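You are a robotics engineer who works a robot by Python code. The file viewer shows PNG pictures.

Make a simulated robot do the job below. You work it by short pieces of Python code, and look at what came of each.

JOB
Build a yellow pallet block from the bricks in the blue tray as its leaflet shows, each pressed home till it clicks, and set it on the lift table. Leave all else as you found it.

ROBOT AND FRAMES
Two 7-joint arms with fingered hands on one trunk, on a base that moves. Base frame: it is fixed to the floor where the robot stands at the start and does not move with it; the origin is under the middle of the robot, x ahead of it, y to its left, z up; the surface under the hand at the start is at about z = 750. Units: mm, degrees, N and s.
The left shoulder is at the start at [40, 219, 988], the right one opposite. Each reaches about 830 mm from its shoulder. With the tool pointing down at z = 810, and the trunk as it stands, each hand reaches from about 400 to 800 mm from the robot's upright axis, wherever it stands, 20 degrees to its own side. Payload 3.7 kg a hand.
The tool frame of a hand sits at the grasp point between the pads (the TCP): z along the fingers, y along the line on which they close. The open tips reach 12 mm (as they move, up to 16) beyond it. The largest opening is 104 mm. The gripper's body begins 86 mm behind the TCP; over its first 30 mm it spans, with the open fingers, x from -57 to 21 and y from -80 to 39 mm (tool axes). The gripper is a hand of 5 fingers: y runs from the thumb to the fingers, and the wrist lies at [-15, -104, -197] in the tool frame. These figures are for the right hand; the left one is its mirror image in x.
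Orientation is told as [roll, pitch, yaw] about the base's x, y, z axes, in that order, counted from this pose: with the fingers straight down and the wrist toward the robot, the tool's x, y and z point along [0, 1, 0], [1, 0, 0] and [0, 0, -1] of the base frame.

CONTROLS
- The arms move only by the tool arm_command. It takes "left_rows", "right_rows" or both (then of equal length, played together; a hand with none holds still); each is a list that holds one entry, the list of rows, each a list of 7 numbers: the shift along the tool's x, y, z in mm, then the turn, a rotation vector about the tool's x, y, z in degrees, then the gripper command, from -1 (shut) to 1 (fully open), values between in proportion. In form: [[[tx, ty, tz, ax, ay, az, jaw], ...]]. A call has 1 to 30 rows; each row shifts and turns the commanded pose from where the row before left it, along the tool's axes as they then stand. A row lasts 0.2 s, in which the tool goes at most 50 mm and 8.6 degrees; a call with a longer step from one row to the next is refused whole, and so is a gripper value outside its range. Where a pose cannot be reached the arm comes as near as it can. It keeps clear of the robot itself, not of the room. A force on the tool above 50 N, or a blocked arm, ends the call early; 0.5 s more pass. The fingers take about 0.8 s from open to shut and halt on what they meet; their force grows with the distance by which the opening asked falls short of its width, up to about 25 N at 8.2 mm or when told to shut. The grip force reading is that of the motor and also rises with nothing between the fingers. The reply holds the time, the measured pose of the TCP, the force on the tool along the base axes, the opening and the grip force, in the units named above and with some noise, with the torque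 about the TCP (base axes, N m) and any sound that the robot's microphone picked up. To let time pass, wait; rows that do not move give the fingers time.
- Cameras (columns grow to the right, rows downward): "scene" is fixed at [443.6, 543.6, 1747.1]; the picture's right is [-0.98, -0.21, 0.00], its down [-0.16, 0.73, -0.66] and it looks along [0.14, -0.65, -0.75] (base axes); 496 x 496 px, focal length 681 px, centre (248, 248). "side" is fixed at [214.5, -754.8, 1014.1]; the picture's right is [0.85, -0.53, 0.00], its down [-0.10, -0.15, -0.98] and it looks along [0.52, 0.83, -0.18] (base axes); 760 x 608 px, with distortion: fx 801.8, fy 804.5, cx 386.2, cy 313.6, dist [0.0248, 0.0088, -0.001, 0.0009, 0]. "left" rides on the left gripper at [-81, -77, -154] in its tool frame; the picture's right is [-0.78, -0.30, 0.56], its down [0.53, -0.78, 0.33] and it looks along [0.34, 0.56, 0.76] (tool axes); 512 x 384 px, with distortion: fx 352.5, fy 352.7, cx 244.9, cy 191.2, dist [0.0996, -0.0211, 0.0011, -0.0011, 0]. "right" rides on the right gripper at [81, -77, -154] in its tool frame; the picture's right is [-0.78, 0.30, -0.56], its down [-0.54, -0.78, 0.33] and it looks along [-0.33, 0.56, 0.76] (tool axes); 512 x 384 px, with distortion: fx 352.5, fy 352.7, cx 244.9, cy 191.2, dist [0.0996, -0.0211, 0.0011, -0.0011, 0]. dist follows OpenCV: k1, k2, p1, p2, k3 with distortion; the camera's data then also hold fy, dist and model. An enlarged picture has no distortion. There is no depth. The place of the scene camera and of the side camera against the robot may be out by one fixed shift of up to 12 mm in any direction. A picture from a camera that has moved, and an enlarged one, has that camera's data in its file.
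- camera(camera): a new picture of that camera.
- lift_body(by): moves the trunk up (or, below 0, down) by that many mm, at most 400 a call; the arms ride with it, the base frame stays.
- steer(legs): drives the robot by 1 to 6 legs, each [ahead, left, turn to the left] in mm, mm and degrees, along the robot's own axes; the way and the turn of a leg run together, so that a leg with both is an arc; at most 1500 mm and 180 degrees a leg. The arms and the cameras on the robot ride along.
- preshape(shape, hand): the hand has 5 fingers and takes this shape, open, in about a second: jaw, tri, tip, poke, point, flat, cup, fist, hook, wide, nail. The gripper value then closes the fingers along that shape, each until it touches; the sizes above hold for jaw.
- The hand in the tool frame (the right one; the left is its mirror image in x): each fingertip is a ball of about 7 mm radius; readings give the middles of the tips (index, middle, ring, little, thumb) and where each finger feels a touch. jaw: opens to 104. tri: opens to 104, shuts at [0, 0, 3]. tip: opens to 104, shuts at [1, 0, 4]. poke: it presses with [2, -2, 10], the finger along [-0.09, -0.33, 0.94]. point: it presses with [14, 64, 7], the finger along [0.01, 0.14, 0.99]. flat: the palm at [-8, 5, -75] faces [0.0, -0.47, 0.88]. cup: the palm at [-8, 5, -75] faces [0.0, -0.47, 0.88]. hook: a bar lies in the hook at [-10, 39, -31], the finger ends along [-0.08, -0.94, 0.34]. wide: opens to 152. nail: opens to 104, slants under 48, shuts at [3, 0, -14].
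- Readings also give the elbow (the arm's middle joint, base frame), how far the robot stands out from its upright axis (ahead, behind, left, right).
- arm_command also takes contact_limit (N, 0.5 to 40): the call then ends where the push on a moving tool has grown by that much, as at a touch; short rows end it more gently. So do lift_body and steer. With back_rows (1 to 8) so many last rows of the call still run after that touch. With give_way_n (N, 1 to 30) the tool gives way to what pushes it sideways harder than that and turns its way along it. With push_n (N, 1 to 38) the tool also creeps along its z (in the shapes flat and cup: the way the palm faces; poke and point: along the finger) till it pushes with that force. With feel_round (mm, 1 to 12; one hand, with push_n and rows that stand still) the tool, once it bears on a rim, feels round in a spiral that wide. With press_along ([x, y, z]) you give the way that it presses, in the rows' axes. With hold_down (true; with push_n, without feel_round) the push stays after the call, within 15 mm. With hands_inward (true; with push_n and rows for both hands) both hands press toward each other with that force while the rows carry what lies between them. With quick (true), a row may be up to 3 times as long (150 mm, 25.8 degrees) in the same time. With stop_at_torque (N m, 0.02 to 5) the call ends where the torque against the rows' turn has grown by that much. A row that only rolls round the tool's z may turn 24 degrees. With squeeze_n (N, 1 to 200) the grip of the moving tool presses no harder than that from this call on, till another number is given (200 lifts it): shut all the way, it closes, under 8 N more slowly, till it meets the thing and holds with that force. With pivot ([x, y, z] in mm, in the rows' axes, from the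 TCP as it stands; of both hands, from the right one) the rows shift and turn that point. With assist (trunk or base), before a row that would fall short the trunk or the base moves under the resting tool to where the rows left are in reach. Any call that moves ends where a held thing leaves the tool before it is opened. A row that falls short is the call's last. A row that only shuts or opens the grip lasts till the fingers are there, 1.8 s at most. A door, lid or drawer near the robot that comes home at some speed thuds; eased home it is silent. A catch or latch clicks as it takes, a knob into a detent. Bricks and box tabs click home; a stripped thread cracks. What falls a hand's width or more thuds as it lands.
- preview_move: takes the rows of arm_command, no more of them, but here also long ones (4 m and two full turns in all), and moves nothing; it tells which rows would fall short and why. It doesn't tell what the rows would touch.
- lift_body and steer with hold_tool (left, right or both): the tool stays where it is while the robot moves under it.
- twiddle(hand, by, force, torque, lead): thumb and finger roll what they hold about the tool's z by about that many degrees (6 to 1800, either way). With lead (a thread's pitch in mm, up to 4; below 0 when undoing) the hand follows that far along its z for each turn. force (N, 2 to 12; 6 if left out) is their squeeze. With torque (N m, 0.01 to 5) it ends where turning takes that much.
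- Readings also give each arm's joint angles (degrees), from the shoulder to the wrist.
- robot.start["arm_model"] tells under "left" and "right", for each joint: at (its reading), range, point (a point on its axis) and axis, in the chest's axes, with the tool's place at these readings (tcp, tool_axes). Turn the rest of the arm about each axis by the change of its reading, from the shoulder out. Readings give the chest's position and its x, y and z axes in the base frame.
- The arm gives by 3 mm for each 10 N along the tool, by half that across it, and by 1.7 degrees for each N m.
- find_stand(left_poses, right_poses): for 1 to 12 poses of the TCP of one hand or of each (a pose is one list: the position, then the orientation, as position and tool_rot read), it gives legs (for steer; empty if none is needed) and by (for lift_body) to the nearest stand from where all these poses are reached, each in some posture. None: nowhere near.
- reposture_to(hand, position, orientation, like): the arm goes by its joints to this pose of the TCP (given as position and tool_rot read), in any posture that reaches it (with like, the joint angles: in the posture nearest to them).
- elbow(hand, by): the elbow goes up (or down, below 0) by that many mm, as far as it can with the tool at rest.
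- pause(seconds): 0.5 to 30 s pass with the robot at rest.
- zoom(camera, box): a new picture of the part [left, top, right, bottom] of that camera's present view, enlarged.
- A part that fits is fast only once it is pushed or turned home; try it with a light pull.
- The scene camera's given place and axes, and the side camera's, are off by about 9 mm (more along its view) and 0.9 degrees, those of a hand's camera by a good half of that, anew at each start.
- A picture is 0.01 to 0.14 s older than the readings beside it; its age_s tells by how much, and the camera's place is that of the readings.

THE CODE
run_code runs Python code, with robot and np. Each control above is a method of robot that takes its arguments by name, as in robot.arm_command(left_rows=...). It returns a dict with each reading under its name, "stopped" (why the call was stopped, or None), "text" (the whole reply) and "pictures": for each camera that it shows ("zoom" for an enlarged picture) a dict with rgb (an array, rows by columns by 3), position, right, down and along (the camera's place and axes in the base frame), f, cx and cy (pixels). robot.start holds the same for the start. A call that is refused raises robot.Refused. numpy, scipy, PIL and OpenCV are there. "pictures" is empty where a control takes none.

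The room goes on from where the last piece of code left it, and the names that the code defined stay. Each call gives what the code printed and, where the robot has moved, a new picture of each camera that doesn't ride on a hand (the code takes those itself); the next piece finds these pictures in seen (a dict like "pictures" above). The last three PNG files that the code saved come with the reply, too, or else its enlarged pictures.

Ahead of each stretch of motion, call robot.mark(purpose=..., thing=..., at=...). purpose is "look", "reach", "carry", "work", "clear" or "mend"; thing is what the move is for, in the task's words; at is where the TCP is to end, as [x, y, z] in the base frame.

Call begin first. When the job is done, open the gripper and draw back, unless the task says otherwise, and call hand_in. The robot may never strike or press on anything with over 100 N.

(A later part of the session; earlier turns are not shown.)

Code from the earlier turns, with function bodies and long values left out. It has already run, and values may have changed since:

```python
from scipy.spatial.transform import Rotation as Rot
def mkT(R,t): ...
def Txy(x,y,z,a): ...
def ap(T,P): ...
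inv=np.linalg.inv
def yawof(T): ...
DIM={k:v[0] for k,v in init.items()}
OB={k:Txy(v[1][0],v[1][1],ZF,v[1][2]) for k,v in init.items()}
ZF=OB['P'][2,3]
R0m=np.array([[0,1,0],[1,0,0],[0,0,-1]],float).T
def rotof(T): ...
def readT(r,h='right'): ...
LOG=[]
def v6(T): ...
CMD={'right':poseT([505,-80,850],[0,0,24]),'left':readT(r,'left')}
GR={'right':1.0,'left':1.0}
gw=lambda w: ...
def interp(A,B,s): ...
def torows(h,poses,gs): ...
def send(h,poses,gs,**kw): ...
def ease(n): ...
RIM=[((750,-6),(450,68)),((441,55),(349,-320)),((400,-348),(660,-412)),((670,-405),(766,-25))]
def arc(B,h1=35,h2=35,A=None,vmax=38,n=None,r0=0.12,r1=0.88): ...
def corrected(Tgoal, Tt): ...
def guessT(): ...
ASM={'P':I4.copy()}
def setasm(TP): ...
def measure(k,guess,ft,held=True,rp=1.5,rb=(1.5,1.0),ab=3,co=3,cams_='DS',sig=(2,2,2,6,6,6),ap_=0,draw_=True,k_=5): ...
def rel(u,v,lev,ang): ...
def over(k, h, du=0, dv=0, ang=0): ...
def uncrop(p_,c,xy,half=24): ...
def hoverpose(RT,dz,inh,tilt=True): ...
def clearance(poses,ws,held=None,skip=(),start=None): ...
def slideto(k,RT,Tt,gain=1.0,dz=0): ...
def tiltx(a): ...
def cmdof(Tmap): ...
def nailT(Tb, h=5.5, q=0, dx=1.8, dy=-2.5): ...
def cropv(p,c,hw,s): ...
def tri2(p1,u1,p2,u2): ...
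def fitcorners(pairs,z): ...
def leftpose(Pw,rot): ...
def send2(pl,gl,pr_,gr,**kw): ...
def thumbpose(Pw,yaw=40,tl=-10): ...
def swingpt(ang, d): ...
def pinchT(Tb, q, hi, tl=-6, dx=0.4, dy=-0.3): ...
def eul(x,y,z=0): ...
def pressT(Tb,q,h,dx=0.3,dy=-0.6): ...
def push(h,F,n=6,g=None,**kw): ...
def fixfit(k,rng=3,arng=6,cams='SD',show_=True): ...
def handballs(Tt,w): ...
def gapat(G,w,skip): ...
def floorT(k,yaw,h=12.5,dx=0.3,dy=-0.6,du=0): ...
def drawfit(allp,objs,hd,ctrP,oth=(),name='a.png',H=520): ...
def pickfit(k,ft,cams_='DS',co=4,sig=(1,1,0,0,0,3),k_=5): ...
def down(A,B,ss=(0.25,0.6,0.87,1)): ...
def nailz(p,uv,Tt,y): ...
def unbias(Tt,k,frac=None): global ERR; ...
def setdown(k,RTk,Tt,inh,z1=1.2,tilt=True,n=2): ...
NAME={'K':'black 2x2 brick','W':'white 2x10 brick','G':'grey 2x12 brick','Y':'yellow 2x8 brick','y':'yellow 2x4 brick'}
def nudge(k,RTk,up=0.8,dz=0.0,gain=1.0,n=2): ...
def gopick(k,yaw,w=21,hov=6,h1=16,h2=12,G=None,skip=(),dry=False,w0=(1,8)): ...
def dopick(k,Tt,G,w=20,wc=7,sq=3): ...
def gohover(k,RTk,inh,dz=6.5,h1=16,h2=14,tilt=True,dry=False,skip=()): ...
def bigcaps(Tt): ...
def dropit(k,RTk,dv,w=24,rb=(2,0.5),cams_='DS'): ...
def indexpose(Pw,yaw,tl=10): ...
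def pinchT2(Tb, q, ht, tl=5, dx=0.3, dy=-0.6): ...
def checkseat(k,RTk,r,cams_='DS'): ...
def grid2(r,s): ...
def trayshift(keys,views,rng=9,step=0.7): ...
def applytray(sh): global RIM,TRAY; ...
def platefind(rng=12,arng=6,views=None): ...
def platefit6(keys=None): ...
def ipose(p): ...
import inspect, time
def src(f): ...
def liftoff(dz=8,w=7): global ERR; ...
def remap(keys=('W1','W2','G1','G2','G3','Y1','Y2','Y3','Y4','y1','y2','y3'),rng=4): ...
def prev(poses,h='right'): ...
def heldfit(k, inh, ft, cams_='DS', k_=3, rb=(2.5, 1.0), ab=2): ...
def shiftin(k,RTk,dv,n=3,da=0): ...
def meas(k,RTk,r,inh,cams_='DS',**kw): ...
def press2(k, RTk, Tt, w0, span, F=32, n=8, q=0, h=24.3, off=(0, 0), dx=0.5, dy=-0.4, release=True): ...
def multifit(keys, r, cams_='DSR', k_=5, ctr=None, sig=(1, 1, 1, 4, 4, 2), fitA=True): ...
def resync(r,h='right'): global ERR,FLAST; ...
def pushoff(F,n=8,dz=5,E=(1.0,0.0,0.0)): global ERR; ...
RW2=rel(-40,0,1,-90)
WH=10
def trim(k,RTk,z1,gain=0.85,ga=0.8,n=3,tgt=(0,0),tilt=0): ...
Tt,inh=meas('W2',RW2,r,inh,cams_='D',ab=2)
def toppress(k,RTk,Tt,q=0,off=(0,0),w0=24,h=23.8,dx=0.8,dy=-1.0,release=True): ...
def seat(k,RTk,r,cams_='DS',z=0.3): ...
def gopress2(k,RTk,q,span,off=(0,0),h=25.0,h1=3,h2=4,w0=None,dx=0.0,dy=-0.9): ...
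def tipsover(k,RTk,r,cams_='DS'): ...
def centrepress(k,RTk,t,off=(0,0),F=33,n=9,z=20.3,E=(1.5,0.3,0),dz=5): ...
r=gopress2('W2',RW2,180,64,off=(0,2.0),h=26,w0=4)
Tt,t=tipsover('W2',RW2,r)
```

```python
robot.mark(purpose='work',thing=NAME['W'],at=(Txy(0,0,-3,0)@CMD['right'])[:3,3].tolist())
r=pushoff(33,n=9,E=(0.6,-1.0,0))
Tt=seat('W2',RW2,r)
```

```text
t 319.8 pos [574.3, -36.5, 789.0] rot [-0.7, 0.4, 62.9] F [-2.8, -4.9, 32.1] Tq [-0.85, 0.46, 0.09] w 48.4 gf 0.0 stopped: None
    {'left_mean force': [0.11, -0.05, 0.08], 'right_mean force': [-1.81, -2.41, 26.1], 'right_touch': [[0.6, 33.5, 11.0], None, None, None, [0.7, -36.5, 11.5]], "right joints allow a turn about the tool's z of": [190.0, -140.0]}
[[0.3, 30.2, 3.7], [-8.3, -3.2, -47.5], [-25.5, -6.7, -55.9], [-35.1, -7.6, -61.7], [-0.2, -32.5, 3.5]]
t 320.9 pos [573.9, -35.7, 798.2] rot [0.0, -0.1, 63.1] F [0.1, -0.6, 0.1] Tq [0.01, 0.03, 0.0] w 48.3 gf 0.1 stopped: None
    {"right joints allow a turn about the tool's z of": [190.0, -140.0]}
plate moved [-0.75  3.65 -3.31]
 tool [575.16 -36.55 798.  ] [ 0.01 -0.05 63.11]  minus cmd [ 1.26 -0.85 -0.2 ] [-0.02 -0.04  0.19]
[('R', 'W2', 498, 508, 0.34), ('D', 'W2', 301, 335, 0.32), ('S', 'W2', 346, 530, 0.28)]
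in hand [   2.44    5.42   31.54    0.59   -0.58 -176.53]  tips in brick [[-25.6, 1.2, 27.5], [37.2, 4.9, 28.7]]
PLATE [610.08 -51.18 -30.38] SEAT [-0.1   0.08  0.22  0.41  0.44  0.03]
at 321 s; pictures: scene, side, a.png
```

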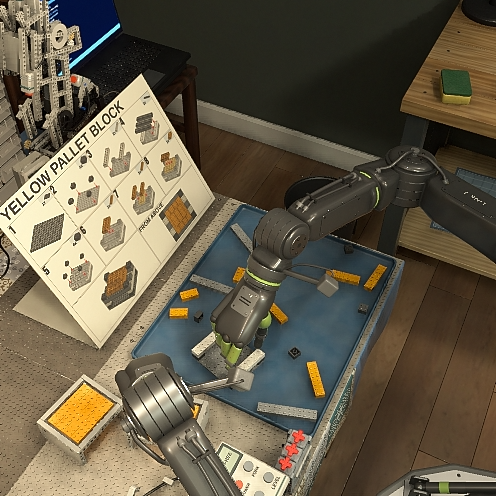

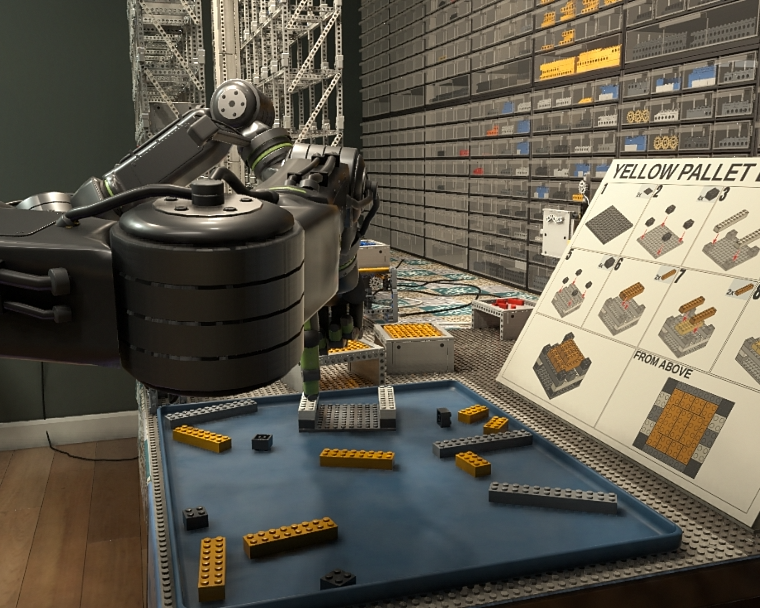

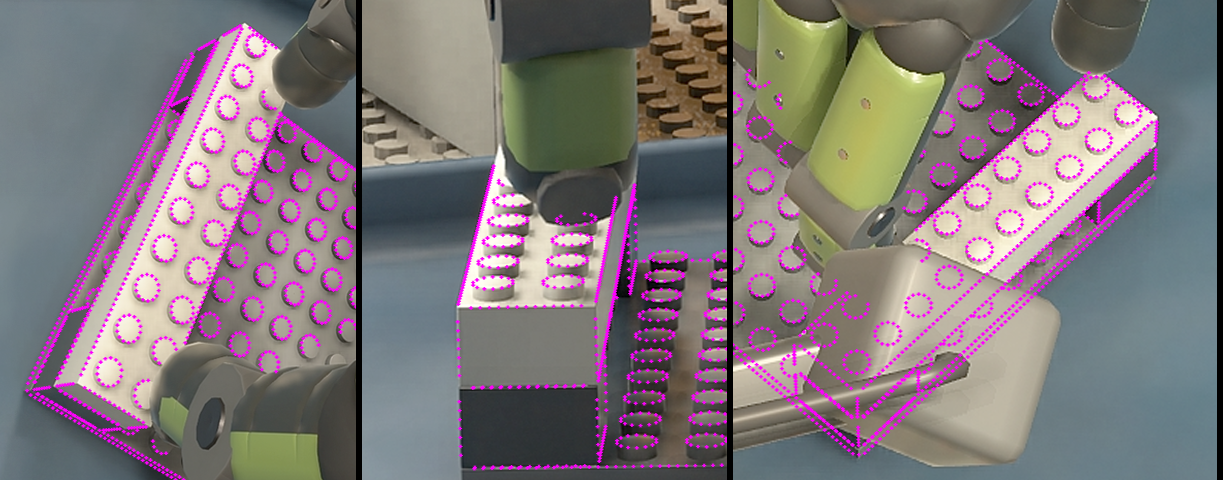

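```python
def press2T(TG,q,h,tl,dx=0.0,dy=-0.9):
    # tl>0: index lower than the thumb
    T=TG@Txy(0,0,h-3.5,q)@mkT(R0m,[0,0,0])@mkT(Rot.from_rotvec([np.radians(tl),0,0]).as_matrix(),[0,0,0])@mkT(np.eye(3),[-dx,-dy,-3.5]);return T
def gopress2(k,RTk,q,span,off=(0,0),h=25.0,tl=2.3,h1=3,h2=4,w0=None,Tt=None):
    TG=OB['P']@RTk@Txy(off[0],off[1],0,0);w=span-15.7;G=press2T(TG,q,h,tl)
    B=cmdof(G) if Tt is None else corrected(G,Tt);A=CMD['right']
    far=np.linalg.norm(B[:3,3]-A[:3,3])>15 or np.degrees(Rot.from_matrix(A[:3,:3].T@B[:3,:3]).magnitude())>12
    ps=arc(B,h1=h1,h2=h2) if far else down(A,B,(0.3,0.75,1));w0=w if w0 is None else w0
    ws=list(np.linspace(w0,w,max(len(ps)-3,2)))+[w]*9;ws=ws[:len(ps)+1]
    robot.mark(purpose='work',thing=NAME[k[0]],at=B[:3,3].tolist())
    r=send('right',ps+[B],[gw(x) for x in ws],squeeze_n=200);print(len(ps),r['right_fingertips']);return r
G=press2T(OB['P']@RW2,180,24,3.5);print(ap(inv(OB['P']@RW2)@G,np.array([[0,31,3.6],[0,-32.3,3.3]])))
r=gopress2('W2',RW2,180,64,off=(0,0),h=25,tl=3.5,Tt=Tt)
r=pushoff(28,n=8,E=(1.2,-0.8,0))
Tt=seat('W2',RW2,r)
```

```text
[[-31.83  -0.    18.45]
 [ 31.33  -0.    22.62]]
t 321.8 pos [576.5, -30.4, 791.8] rot [0.0, 3.2, 59.7] F [-0.5, -0.4, 2.6] Tq [0.04, 0.0, -0.02] w 47.4 gf 0.0 stopped: None
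    {'right_touch': [[1.4, 33.1, 13.1], None, None, None, None], "right joints allow a turn about the tool's z of": [170.0, -100.0]}
3 [[-0.2, 30.7, 4.3], [-8.3, -3.2, -47.5], [-25.5, -6.7, -55.9], [-35.1, -7.6, -61.7], [0.0, -32.2, 3.1]]
t 323.9 pos [576.7, -27.8, 788.9] rot [-0.3, 0.6, 59.7] F [-3.3, -2.8, 29.1] Tq [0.78, -0.34, 0.04] w 46.0 gf 0.0 stopped: None
    {'left_mean force': [-0.02, -0.01, -0.15], 'right_mean force': [-1.43, -1.22, 22.35], 'right_touch': [[1.2, 31.2, 12.0], None, None, None, None], "right joints allow a turn about the tool's z of": [170.0, -110.0], 'heard': 'click'}
[[-0.5, 29.6, 4.1], [-8.3, -3.2, -47.5], [-25.5, -6.7, -55.9], [-35.1, -7.6, -61.7], [0.0, -32.2, 3.1]]
t 325.0 pos [574.9, -30.3, 795.7] rot [0.1, 3.4, 59.8] F [0.2, 0.0, 0.3] Tq [-0.02, 0.03, 0.04] w 52.8 gf 0.0 stopped: None
    {"right joints allow a turn about the tool's z of": [170.0, -100.0]}
plate moved [-0.13  3.66 -0.85]
 tool [574.32 -34.25 795.5 ] [ 0.04  3.56 60.06]  minus cmd [-0.58 -3.95 -0.2 ] [-0.03  0.02  0.63]
[('R', 'W2', 168, 482, 0.89), ('D', 'W2', 113, 345, 0.83), ('S', 'W2', 126, 521, 0.73)]
in hand [   1.29   10.29   28.08   -0.44   -5.44 -177.86]  tips in brick [[-24.9, 0.4, 22.3], [40.8, 2.7, 27.5]]
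PLATE [611.82 -47.96 -31.23] SEAT [-0.63 -0.24  0.8  -0.41 -0.08 -0.77]
at 325 s; pictures: scene, side, a.png
```

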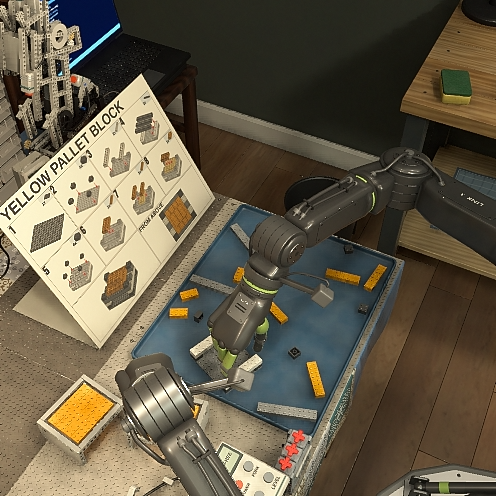

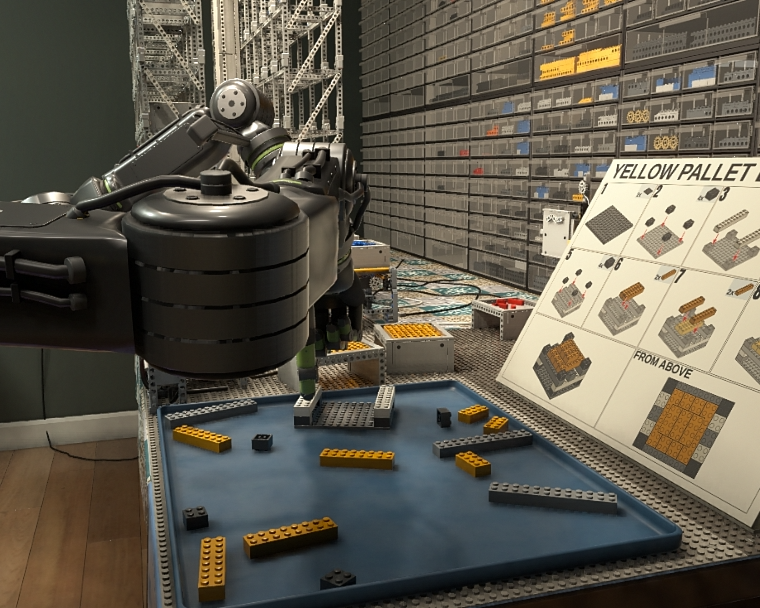

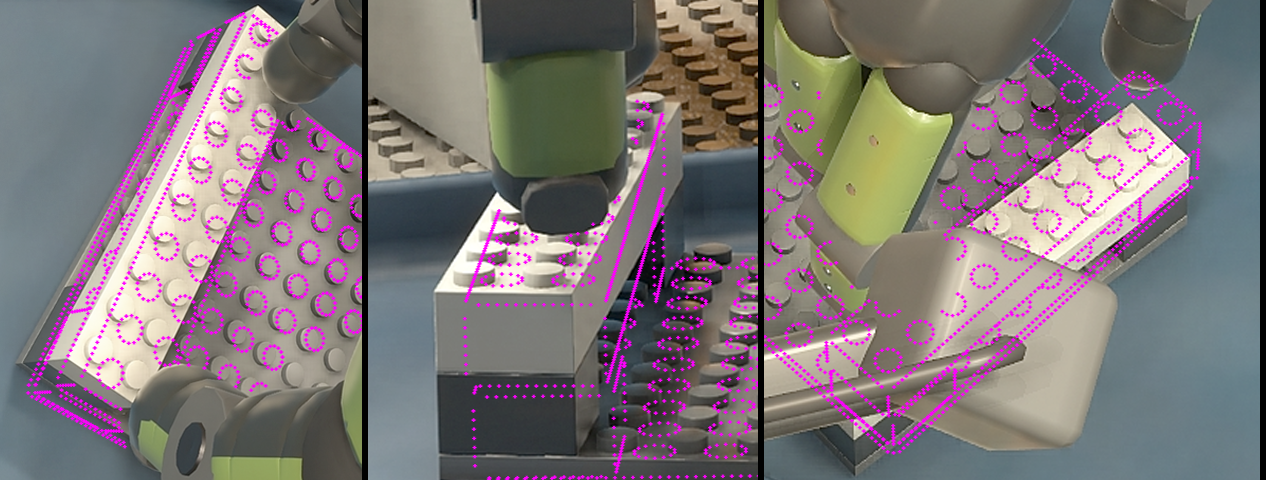

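```python
ASM['W2']=RW2;setasm(OB['P']);ERR=np.array([1.2,-0.8,0])
def refind(rng=8,arng=8):
    platefind(rng,arng);T=platefit6();setasm(Txy(*T[:2,3],ZF+0.05,yawof(T)));print('PLATE',v6(OB['P'])[[0,1,5]])
t0=time.time();refind(8,10);print(time.time()-t0)
del ASM['W2'];Tt=seat('W2',RW2,r);ASM['W2']=RW2;setasm(OB['P'])
sh=remap(('G1','G2','G3','Y1','Y2','Y3','Y4','y3'),rng=4);M=applytray(sh)
print(RIM)
```

```text
[(np.float64(1414.44), np.float64(-5.0), [1.0, 4.0]), (np.float64(1319.22), np.float64(-6.0), [1.0, 4.0]), (np.float64(1183.54), np.float64(-4.0), [0.0, 3.0])]
[('D', 'A', 2360, 2584, 0.28), ('S', 'A', 1312, 1820, 0.33)]
[-0.36 -0.4   0.09 -0.03  0.18 -0.05]
PLATE [612.3  -44.06 -36.29]
33.40937900543213
plate moved [-0.04  0.02  0.01]
 tool [576.21 -30.45 795.06] [ 0.06  3.41 59.65]  minus cmd [ 1.31 -0.15 -0.64] [ 0.   -0.14  0.22]
[('R', 'W2', 483, 494, 0.36), ('D', 'W2', 325, 353, 0.23), ('S', 'W2', 330, 521, 0.34)]
in hand [   2.1    12.58   28.19    0.23   -4.99 -174.03]  tips in brick [[-22.6, 0.0, 22.6], [42.8, 6.7, 27.6]]
PLATE [612.28 -44.02 -36.28] SEAT [-0.08  0.04 -0.07  0.3  -0.09  0.03]
{'G1': ([0.0, 0.0], 2.5), 'G2': ([0.0, 0.0], 2.4), 'G3': ([0.0, 0.0], 2.6), 'Y1': ([0.0, 0.0], 2.1), 'Y2': ([0.0, 0.0], 2.8), 'Y3': ([0.0, 0.0], 3.5), 'Y4': ([0.0, 0.0], 2.3), 'y3': ([0.0, 0.0], 2.4)}
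tray [0. 0. 0.] 0.0
tray total [ 2.35 -0.43 -0.34]
[((np.float64(753.3233072087919), np.float64(-7.560010470535115)), (np.float64(453.7684727338329), np.float64(68.22192103480346))), ((np.float64(444.6913580498196), np.float64(55.275647863992084)), (np.float64(350.46393483489976), np.float64(-319.17086729441655))), ((np.float64(401.29659821999434), np.float64(-347.47352323299685)), (np.float64(660.9115806488816), np.float64(-413.01786622648933))), ((np.float64(670.9530128898846), np.float64(-406.0774311861376)), (np.float64(769.2100860859284), np.float64(-26.654780877873574)))]
at 325 s; pictures: a.png
```

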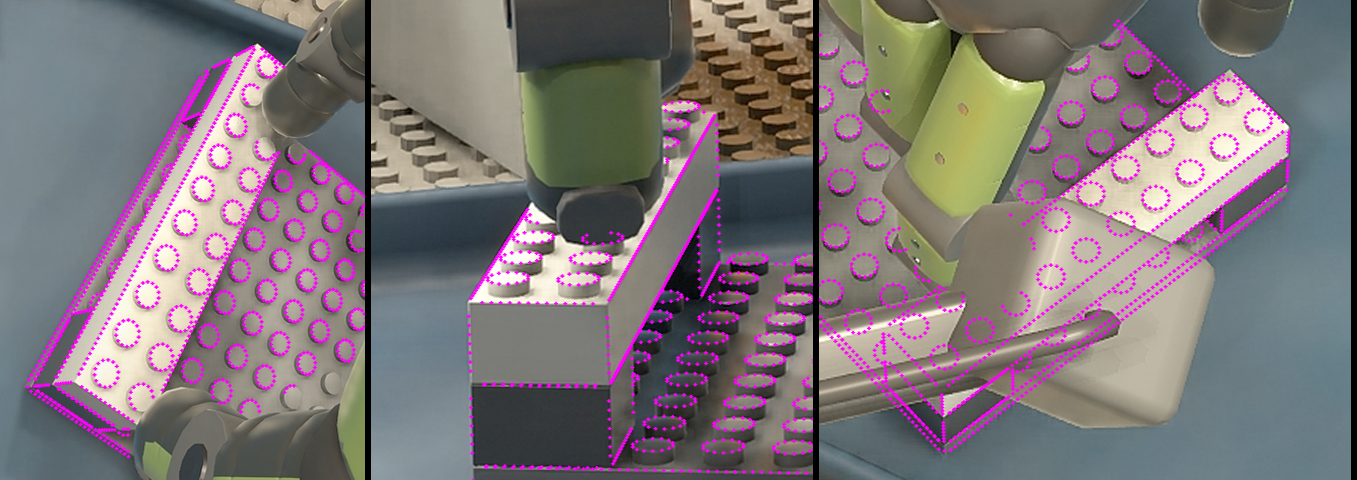

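```python
for k,yaw in (('G1',79),('G2',43),('G3',93)):
    G=floorT(k,yaw,h=12.4,dx=0.1,dy=-0.5);print(k,rotof(G),gapat(G,22,(k,)))
RG1,RG2,RG3=rel(0,32,2,0),rel(0,0,2,0),rel(0,-32,2,0)
print(NAME)
G=floorT('G1',79,h=12.4,dx=0.1,dy=-0.5)
CMD['right']=readT(LOG[-1],'right');ERR=np.array([1.0,-0.5,0.5])
ps=gopick('G1',79,w=22,hov=5,h1=22,h2=22,G=G,w0=(48,48,40,30),dry=True)
```

```text
G1 [ 0.    0.   79.26] [(13.2, 'y2'), (18.7, 'y3')]
G2 [ 0.    0.   43.49] [(30.0, 'rim'), (51.1, 'y3')]
G3 [ 0.    0.   93.56] [(-1.6, 'rim'), (36.9, 'Y4')]
{'K': 'black 2x2 brick', 'W': 'white 2x10 brick', 'G': 'grey 2x12 brick', 'Y': 'yellow 2x8 brick', 'y': 'yellow 2x4 brick'}
10 [ 0.    0.   79.26] [(5.9, 'W2'), (11.2, 'W2'), (15.5, 'W2'), (25.0, 'W1'), (15.6, 'W1'), (13.9, 'W1'), (16.8, 'G1'), (9.0, 'G1'), (5.3, 'G1'), (2.8, 'G1')]
at 325 s; pictures: none, as the robot has not moved
```

```python
r=gopick('G1',79,w=22,hov=5,h1=22,h2=22,G=G,w0=(48,48,40,30))
print(r['right_fingertips'])
Tt=pickfit('G1',r['right_fingertips'],k_=3,co=5)
```

```text
10 [ 0.    0.   79.26] [(5.9, 'W2'), (11.2, 'W2'), (15.5, 'W2'), (25.0, 'W1'), (15.6, 'W1'), (13.9, 'W1'), (16.8, 'G1'), (9.0, 'G1'), (5.3, 'G1'), (2.8, 'G1')]
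t 328.1 pos [670.1, -195.5, 771.6] rot [-0.2, 0.0, 79.0] F [1.7, 0.6, -0.5] Tq [-0.02, 0.01, 0.02] w 21.5 gf 0.1 stopped: None
    {"right joints allow a turn about the tool's z of": [200.0, -20.0]}
[[-0.1, 17.6, 3.7], [-8.3, -3.2, -47.5], [-25.5, -6.7, -55.9], [-35.1, -7.6, -61.7], [-0.5, -19.2, 2.5]]
[('R', 'G1', 436, 488, 0.2), ('D', 'G1', 427, 465, 0.24), ('S', 'G1', 383, 415, 0.32)]
G1 moved [ 0.04  0.05  0.    0.    0.   -0.01]
 tool [ 671.03 -196.62  771.55] [-0.07  0.05 79.05]  minus cmd [ 0.37 -2.26  1.26] [-0.07  0.05 -0.21]
tips in brick [[-0.1, 16.2, 14.4], [0.2, -20.6, 15.7]] TCP over floor 18.16
at 328 s; pictures: scene, side, a.png
```

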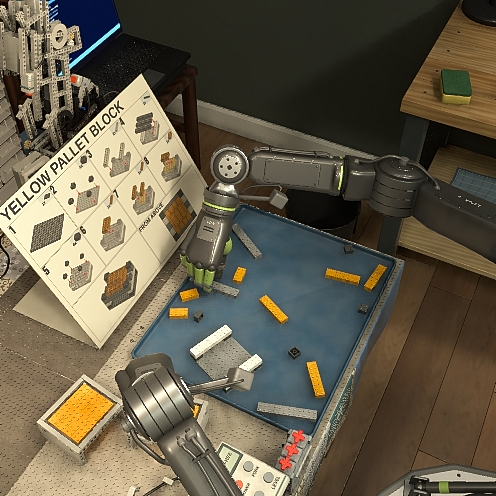

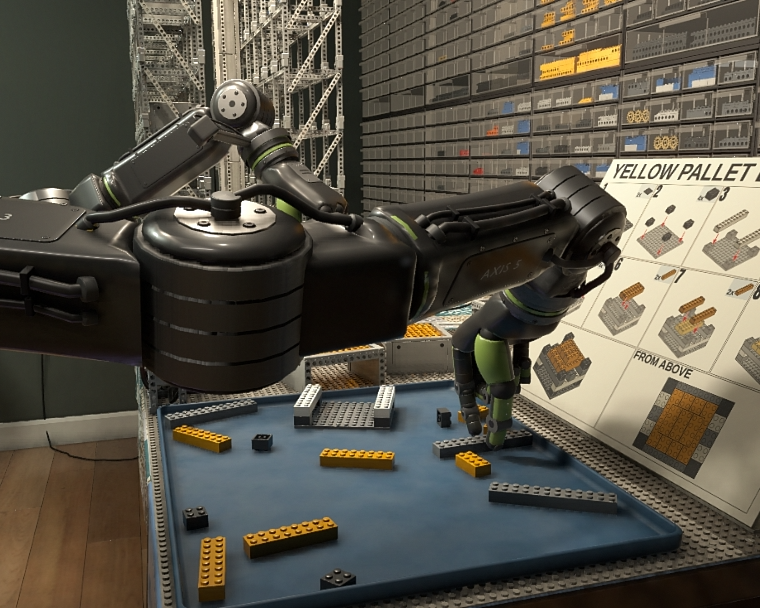

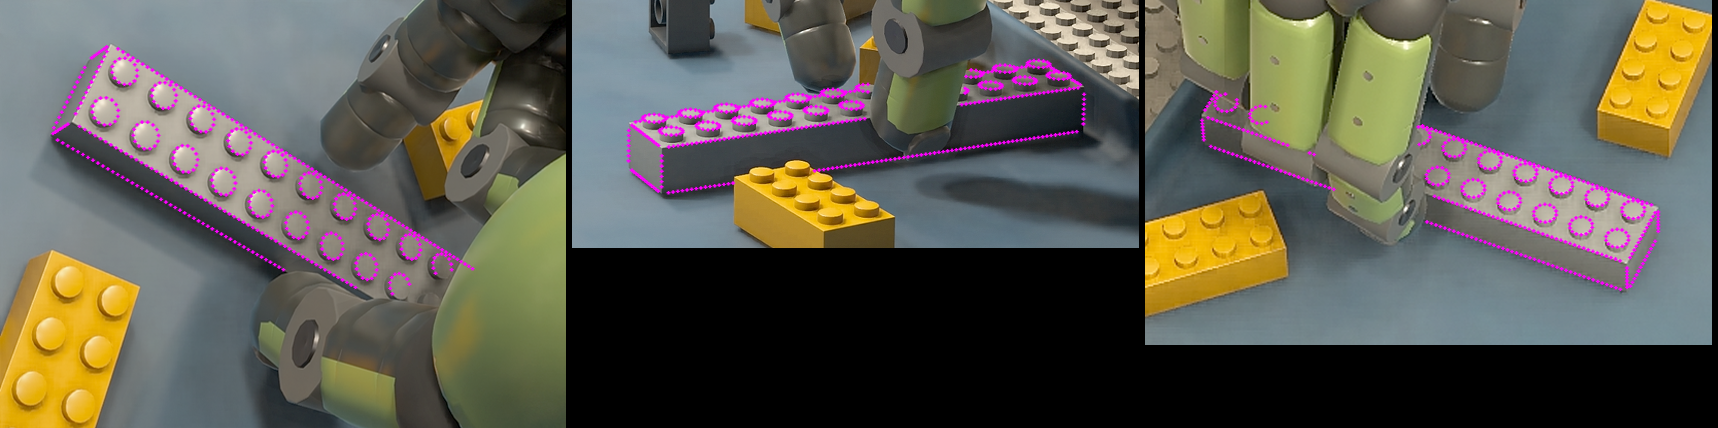

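```python
Tt=unbias(Tt,'G1')
G=floorT('G1',79,h=12.3,dx=0.1,dy=-0.6)
r=dopick('G1',Tt,G,w=21,wc=7,sq=3)
inh0=inv(guessT())@OB['G1']
Tt,inh=heldfit('G1',inh0,r['right_fingertips'],ab=4)
```

```text
t 330.0 pos [672.1, -194.5, 766.3] rot [-0.2, 0.1, 78.9] F [-0.9, -1.5, 3.1] Tq [-0.09, 0.03, 0.0] w 10.6 gf 2.8 stopped: None
    {'left_mean force': [-0.01, -0.06, -0.1], 'right_mean force': [-0.38, -1.64, 2.99], 'right_touch': [[1.4, 7.7, 3.9], None, None, None, [1.5, -12.9, 8.1]], "right joints allow a turn about the tool's z of": [200.0, -10.0]}
[[0.7, 12.6, 3.6], [-8.9, -3.6, -51.3], [-24.3, -7.0, -59.9], [-36.4, -7.5, -65.3], [0.4, -14.8, 2.3]]
[('R', 'G1', 370, 406, 0.15)]
in hand [ 0.77 -0.4  12.72  0.62 -0.23 88.48]  tips in brick [[0.4, 12.9, 9.2], [-0.1, -14.5, 10.3]]
at 330 s; pictures: scene, side, a.png
```

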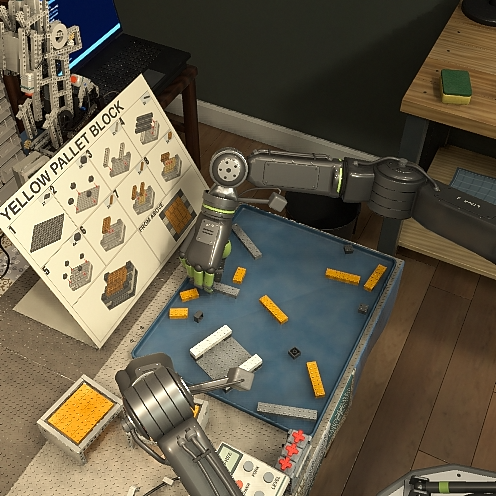

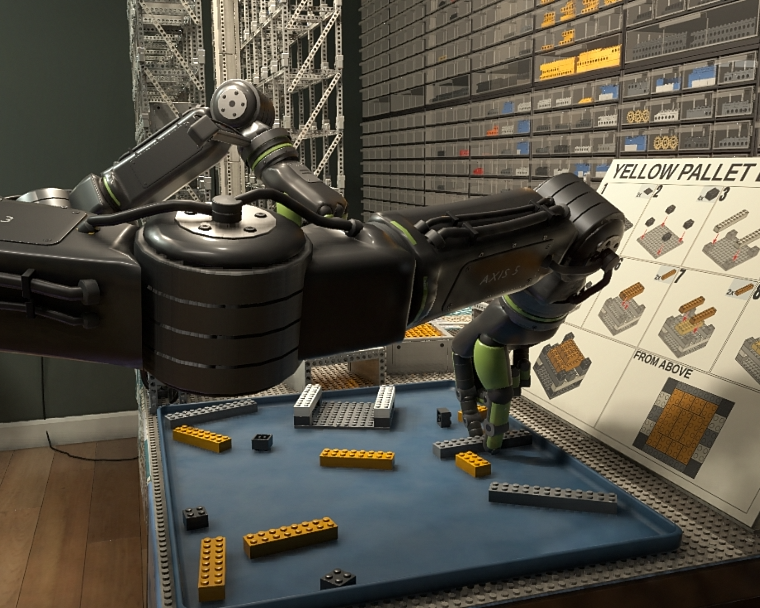

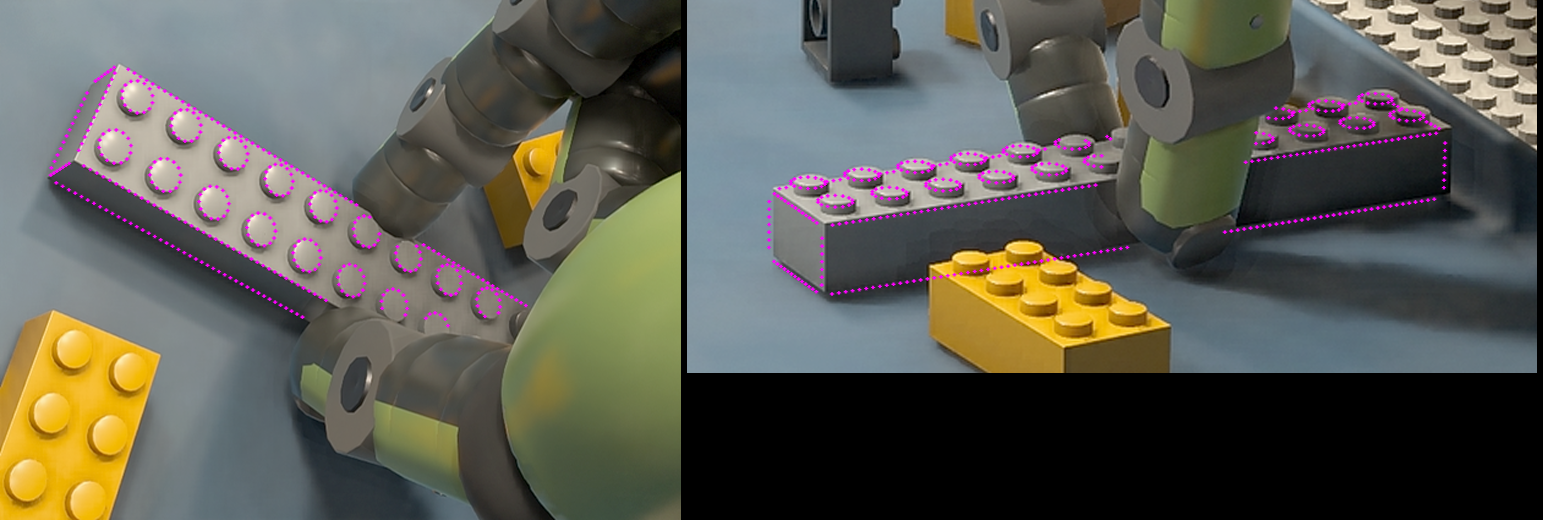

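```python
def gohover(k,RTk,inh,dz=6.5,h1=16,h2=14,tilt=True,dry=False,skip=(),n=3):
    B=hoverpose(RTk,dz,inh,tilt);ps=arc(B,h1=h1,h2=h2);A=CMD['right']
    ps=[Txy(0,0,1.5,0)@A]+ps
    cl=clearance(ps,WH,held=(k,inh),skip=skip);print(len(ps),rotof(B),cl)
    pv=robot.preview_move(right_rows=[torows('right',ps,[GR['right']]*len(ps))])['text'].split('\n')[0];print(pv)
    if dry or not pv.startswith('every'): return ps
    robot.mark(purpose='carry',thing=NAME[k[0]],at=B[:3,3].tolist())
    r=send('right',ps+[B]*n,GR['right']);print(r['right_fingertips']);return r
WH=10;ERR=np.array([1.0,-0.8,0.3])
r=gohover('G1',RG1,inh,dz=6,h1=40,h2=22,tilt=False)
Tt,inh=meas('G1',RG1,r,inh,rb=(2.5,1.0),ab=4,co=4,sig=(2,2,2,8,8,6))
```

```text
11 [ 0.    0.   52.21] [(0.9, 'rim'), (1.2, 'rim'), (5.1, 'rim'), (14.3, 'y2'), (19.1, 'W1'), (17.9, 'W1'), (20.9, 'W1'), (20.3, 'W1'), (15.1, 'W1'), (10.2, 'W1'), (4.0, 'W1')]
every row is in reach
t 333.1 pos [630.7, -16.7, 795.5] rot [0.0, 0.0, 52.0] F [0.5, -0.1, -1.0] Tq [0.02, -0.05, 0.01] w 9.3 gf 3.1 stopped: None
    {'left_mean force': [0.0, -0.11, -0.1], 'right_mean force': [0.1, 0.05, -0.34], 'right_touch': [[0.4, 8.1, 4.0], None, None, None, [0.3, -7.4, 4.0]], "right joints allow a turn about the tool's z of": [140.0, -80.0]}
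[[0.3, 13.1, 4.1], [-7.6, -2.9, -52.3], [-25.5, -6.4, -61.9], [-36.2, -7.7, -66.5], [0.2, -13.6, 3.6]]
plate moved [ 0.04 -0.03 -0.01]
 tool [631.17 -17.59 795.11] [-0.04 -0.06 51.96]  minus cmd [ 0.34 -0.33  0.88] [-0.04 -0.06 -0.24]
[('R', 'G1', 388, 400, 0.24), ('D', 'G1', 467, 522, 0.32), ('S', 'G1', 275, 391, 0.26)]
in hand [ 0.65  0.17 13.13  1.47 -1.26 88.29]  tips in brick [[0.7, 12.6, 9.4], [0.0, -14.1, 9.1]]
OFFSET [-0.7   0.59  6.23 -1.67  0.11 -0.04]
at 333 s; pictures: scene, side, a.png
```

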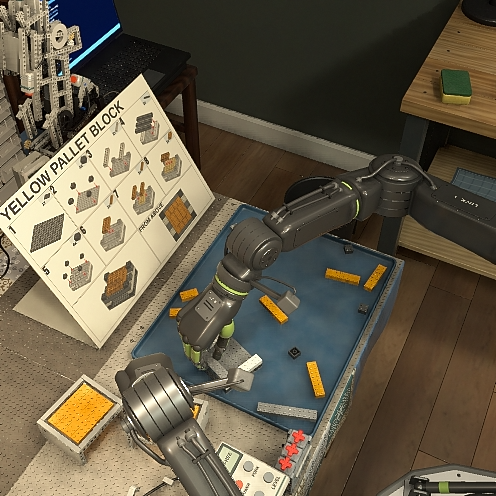

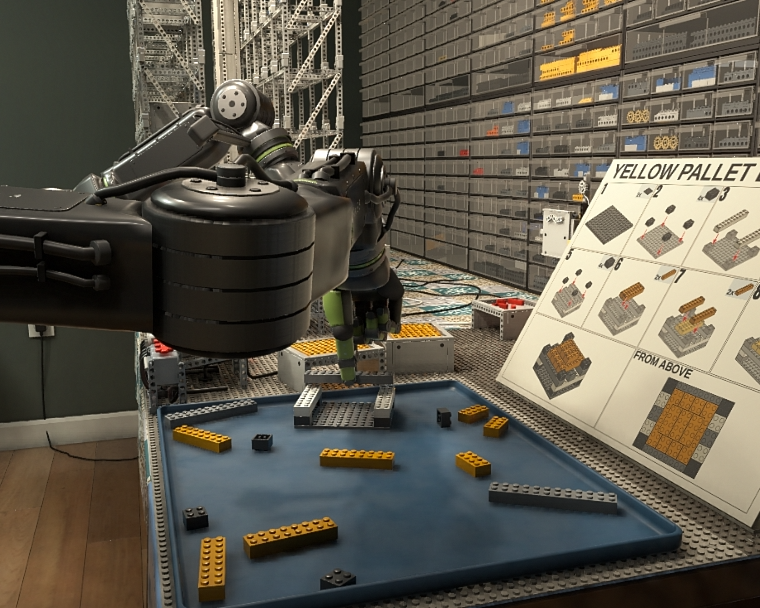

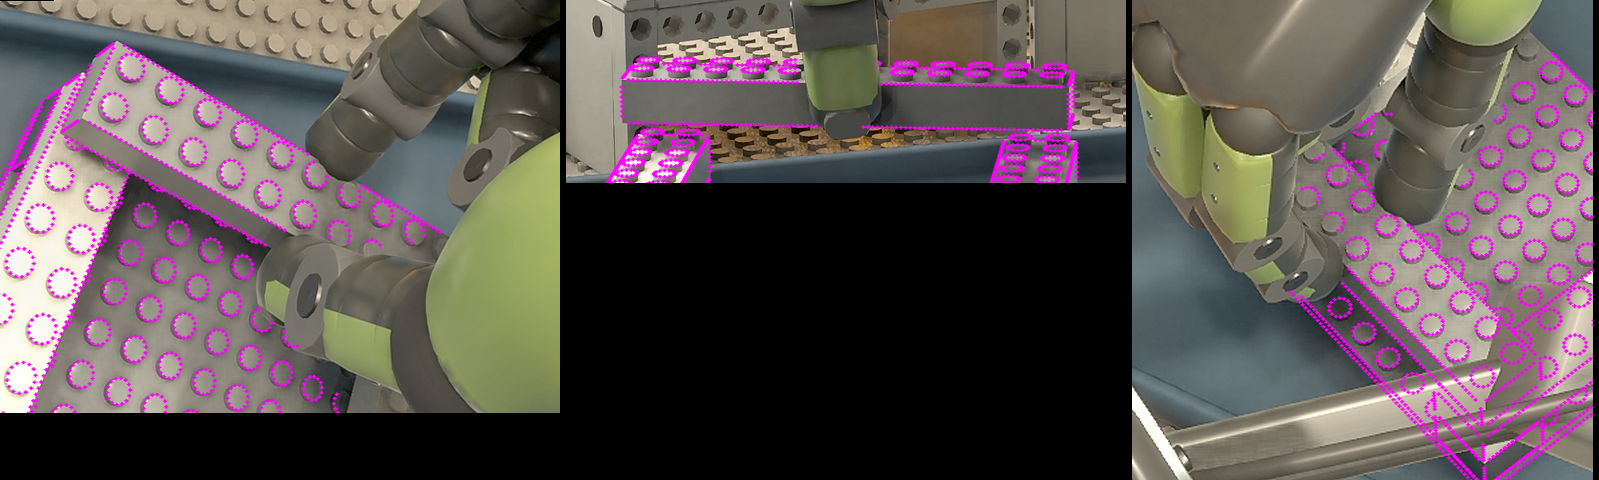

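```python
r=setdown('G1',RG1,Tt,inh,z1=2.2,tilt=False,n=2)
Tt,inh=meas('G1',RG1,r,inh,ab=1.5)
```

```text
t 334.3 pos [630.7, -17.9, 792.2] rot [0.0, 0.1, 52.0] F [-0.4, 0.5, -1.0] Tq [0.0, 0.01, -0.02] w 9.3 gf 3.5 stopped: None
    {'left_mean force': [-0.25, -0.48, 0.34], 'right_mean force': [-0.43, -0.12, 0.51], 'right_touch': [[0.9, 8.1, 4.0], None, None, None, [-0.7, -8.8, 3.3]], "right joints allow a turn about the tool's z of": [140.0, -70.0]}
plate moved [-0.03  0.02  0.01]
 tool [631.81 -18.7  791.29] [-0.01 -0.03 51.99]  minus cmd [ 0.76 -0.54  1.09] [-0.01 -0.03 -0.25]
[('R', 'G1', 385, 400, 0.25), ('D', 'G1', 462, 522, 0.29), ('S', 'G1', 279, 391, 0.26)]
in hand [ 0.65  0.15 13.09  1.45 -1.27 88.31]  tips in brick [[0.7, 12.7, 9.4], [0.0, -14.0, 9.1]]
OFFSET [ 0.48  0.03  2.41 -1.68  0.12 -0.05]
at 334 s; pictures: scene, side, a.png
```

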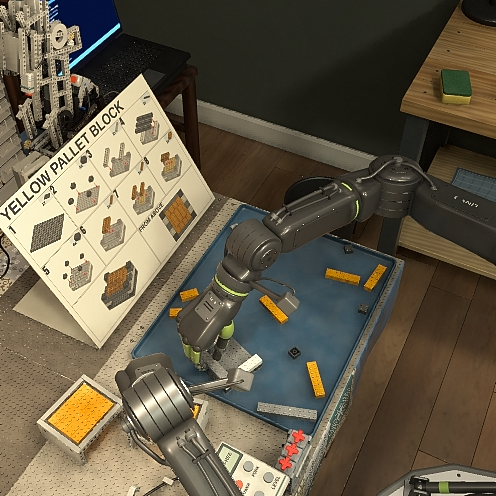

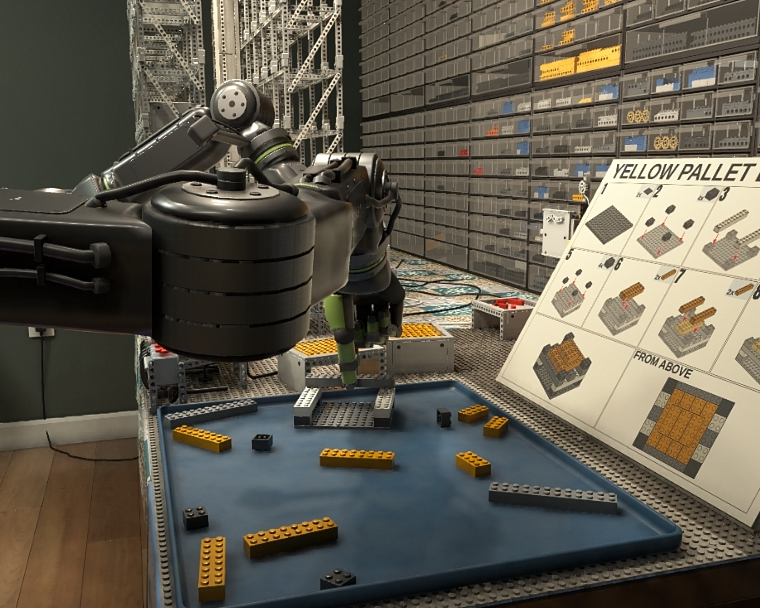

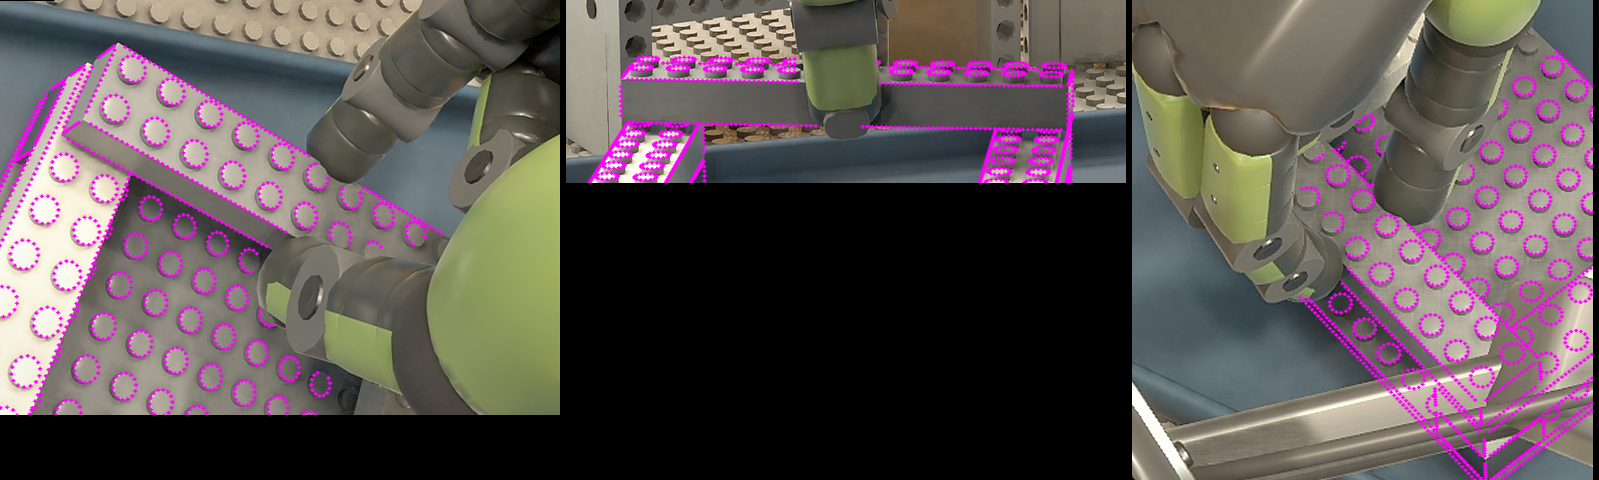

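```python
r=trim('G1',RG1,1.1,gain=0.8,ga=0.8,n=2)
Tt,inh=meas('G1',RG1,r,inh,ab=1.5)
```

```text
t 335.2 pos [630.5, -18.2, 790.7] rot [0.0, 0.0, 52.0] F [-0.1, 1.4, 1.8] Tq [0.03, -0.02, -0.03] w 9.3 gf 3.3 stopped: None
    {'right_touch': [[1.1, 8.1, 3.9], None, None, None, [0.1, -8.1, 4.5]], "right joints allow a turn about the tool's z of": [140.0, -70.0]}
plate moved [ 0.04 -0.01 -0.01]
 tool [631.77 -19.2  790.02] [-0.02 -0.07 52.  ]  minus cmd [ 1.05 -1.25  1.13] [-0.02 -0.07 -0.29]
[('R', 'G1', 381, 402, 0.26), ('D', 'G1', 474, 522, 0.29), ('S', 'G1', 285, 391, 0.27)]
in hand [ 0.69  0.38 12.61  0.45 -0.29 88.26]  tips in brick [[0.8, 12.6, 8.6], [0.1, -14.1, 8.9]]
OFFSET [ 0.68 -0.13  1.67 -0.38  0.07  0.02]
at 335 s; pictures: scene, side, a.png
```

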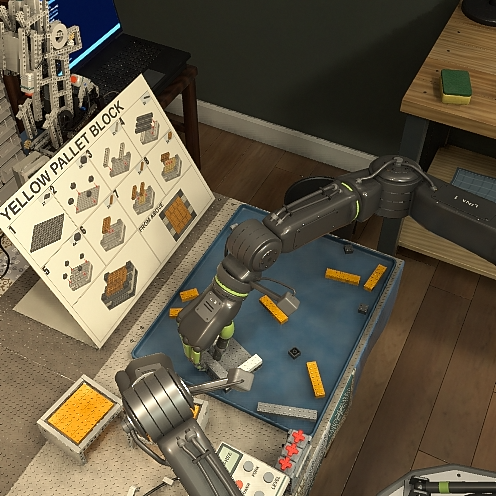

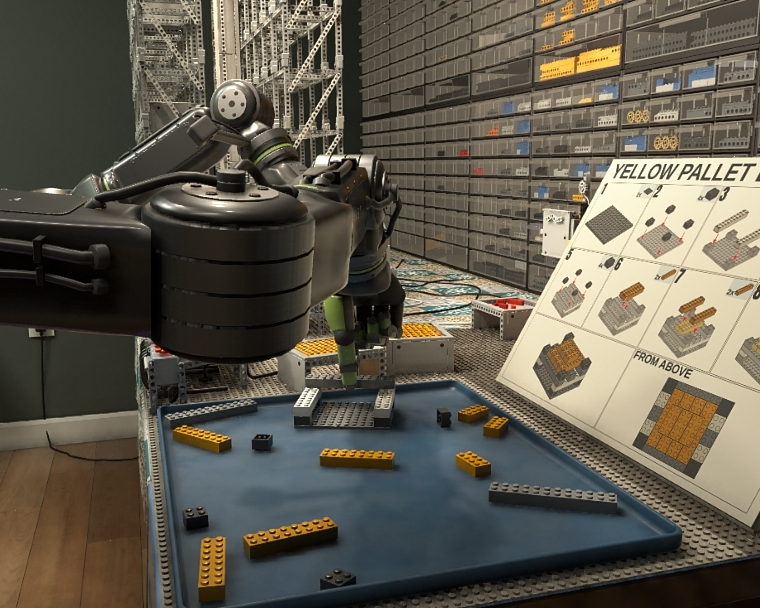

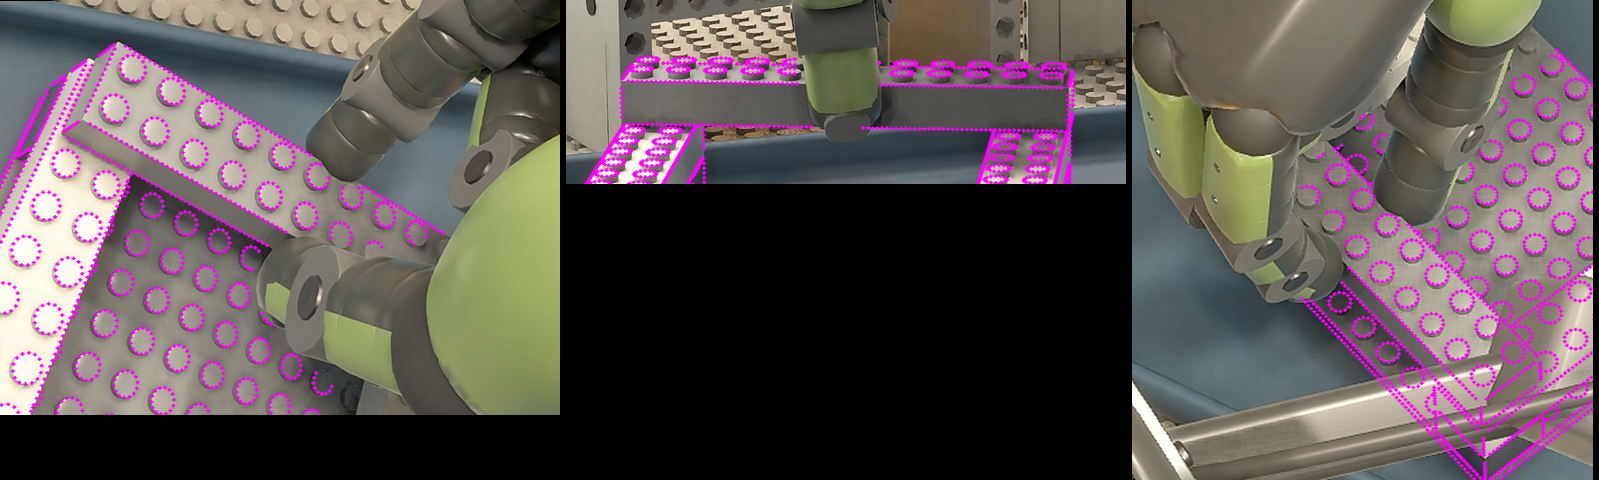

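```python
r=shiftin('G1',RG1,[-1.1,0.15,0.1],n=3)
Tt,inh=meas('G1',RG1,r,inh,ab=1)
```

```text
t 335.8 pos [630.3, -17.9, 790.4] rot [0.0, 0.0, 52.0] F [0.9, 0.5, 2.7] Tq [-0.01, -0.01, 0.0] w 9.3 gf 3.0 stopped: None
    {'left_mean force': [-0.23, -0.55, -0.22], 'right_mean force': [0.31, -0.5, 2.42], 'right_touch': [[1.2, 7.6, 3.9], None, None, None, [-0.5, -8.2, 3.9]], "right joints allow a turn about the tool's z of": [140.0, -80.0]}
plate moved [-0.01  0.01  0.  ]
 tool [631.58 -18.92 789.71] [-0.03 -0.06 51.95]  minus cmd [ 1.66 -1.75  0.72] [-0.03 -0.06 -0.33]
[('R', 'G1', 378, 400, 0.24), ('D', 'G1', 473, 520, 0.27), ('S', 'G1', 278, 386, 0.28)]
in hand [ 0.41  0.31 12.3   0.52 -0.34 88.2 ]  tips in brick [[0.5, 12.7, 8.3], [-0.2, -14.0, 8.6]]
OFFSET [ 0.65 -0.12  1.67 -0.46  0.08  0.04]
at 336 s; pictures: scene, side, a.png
```

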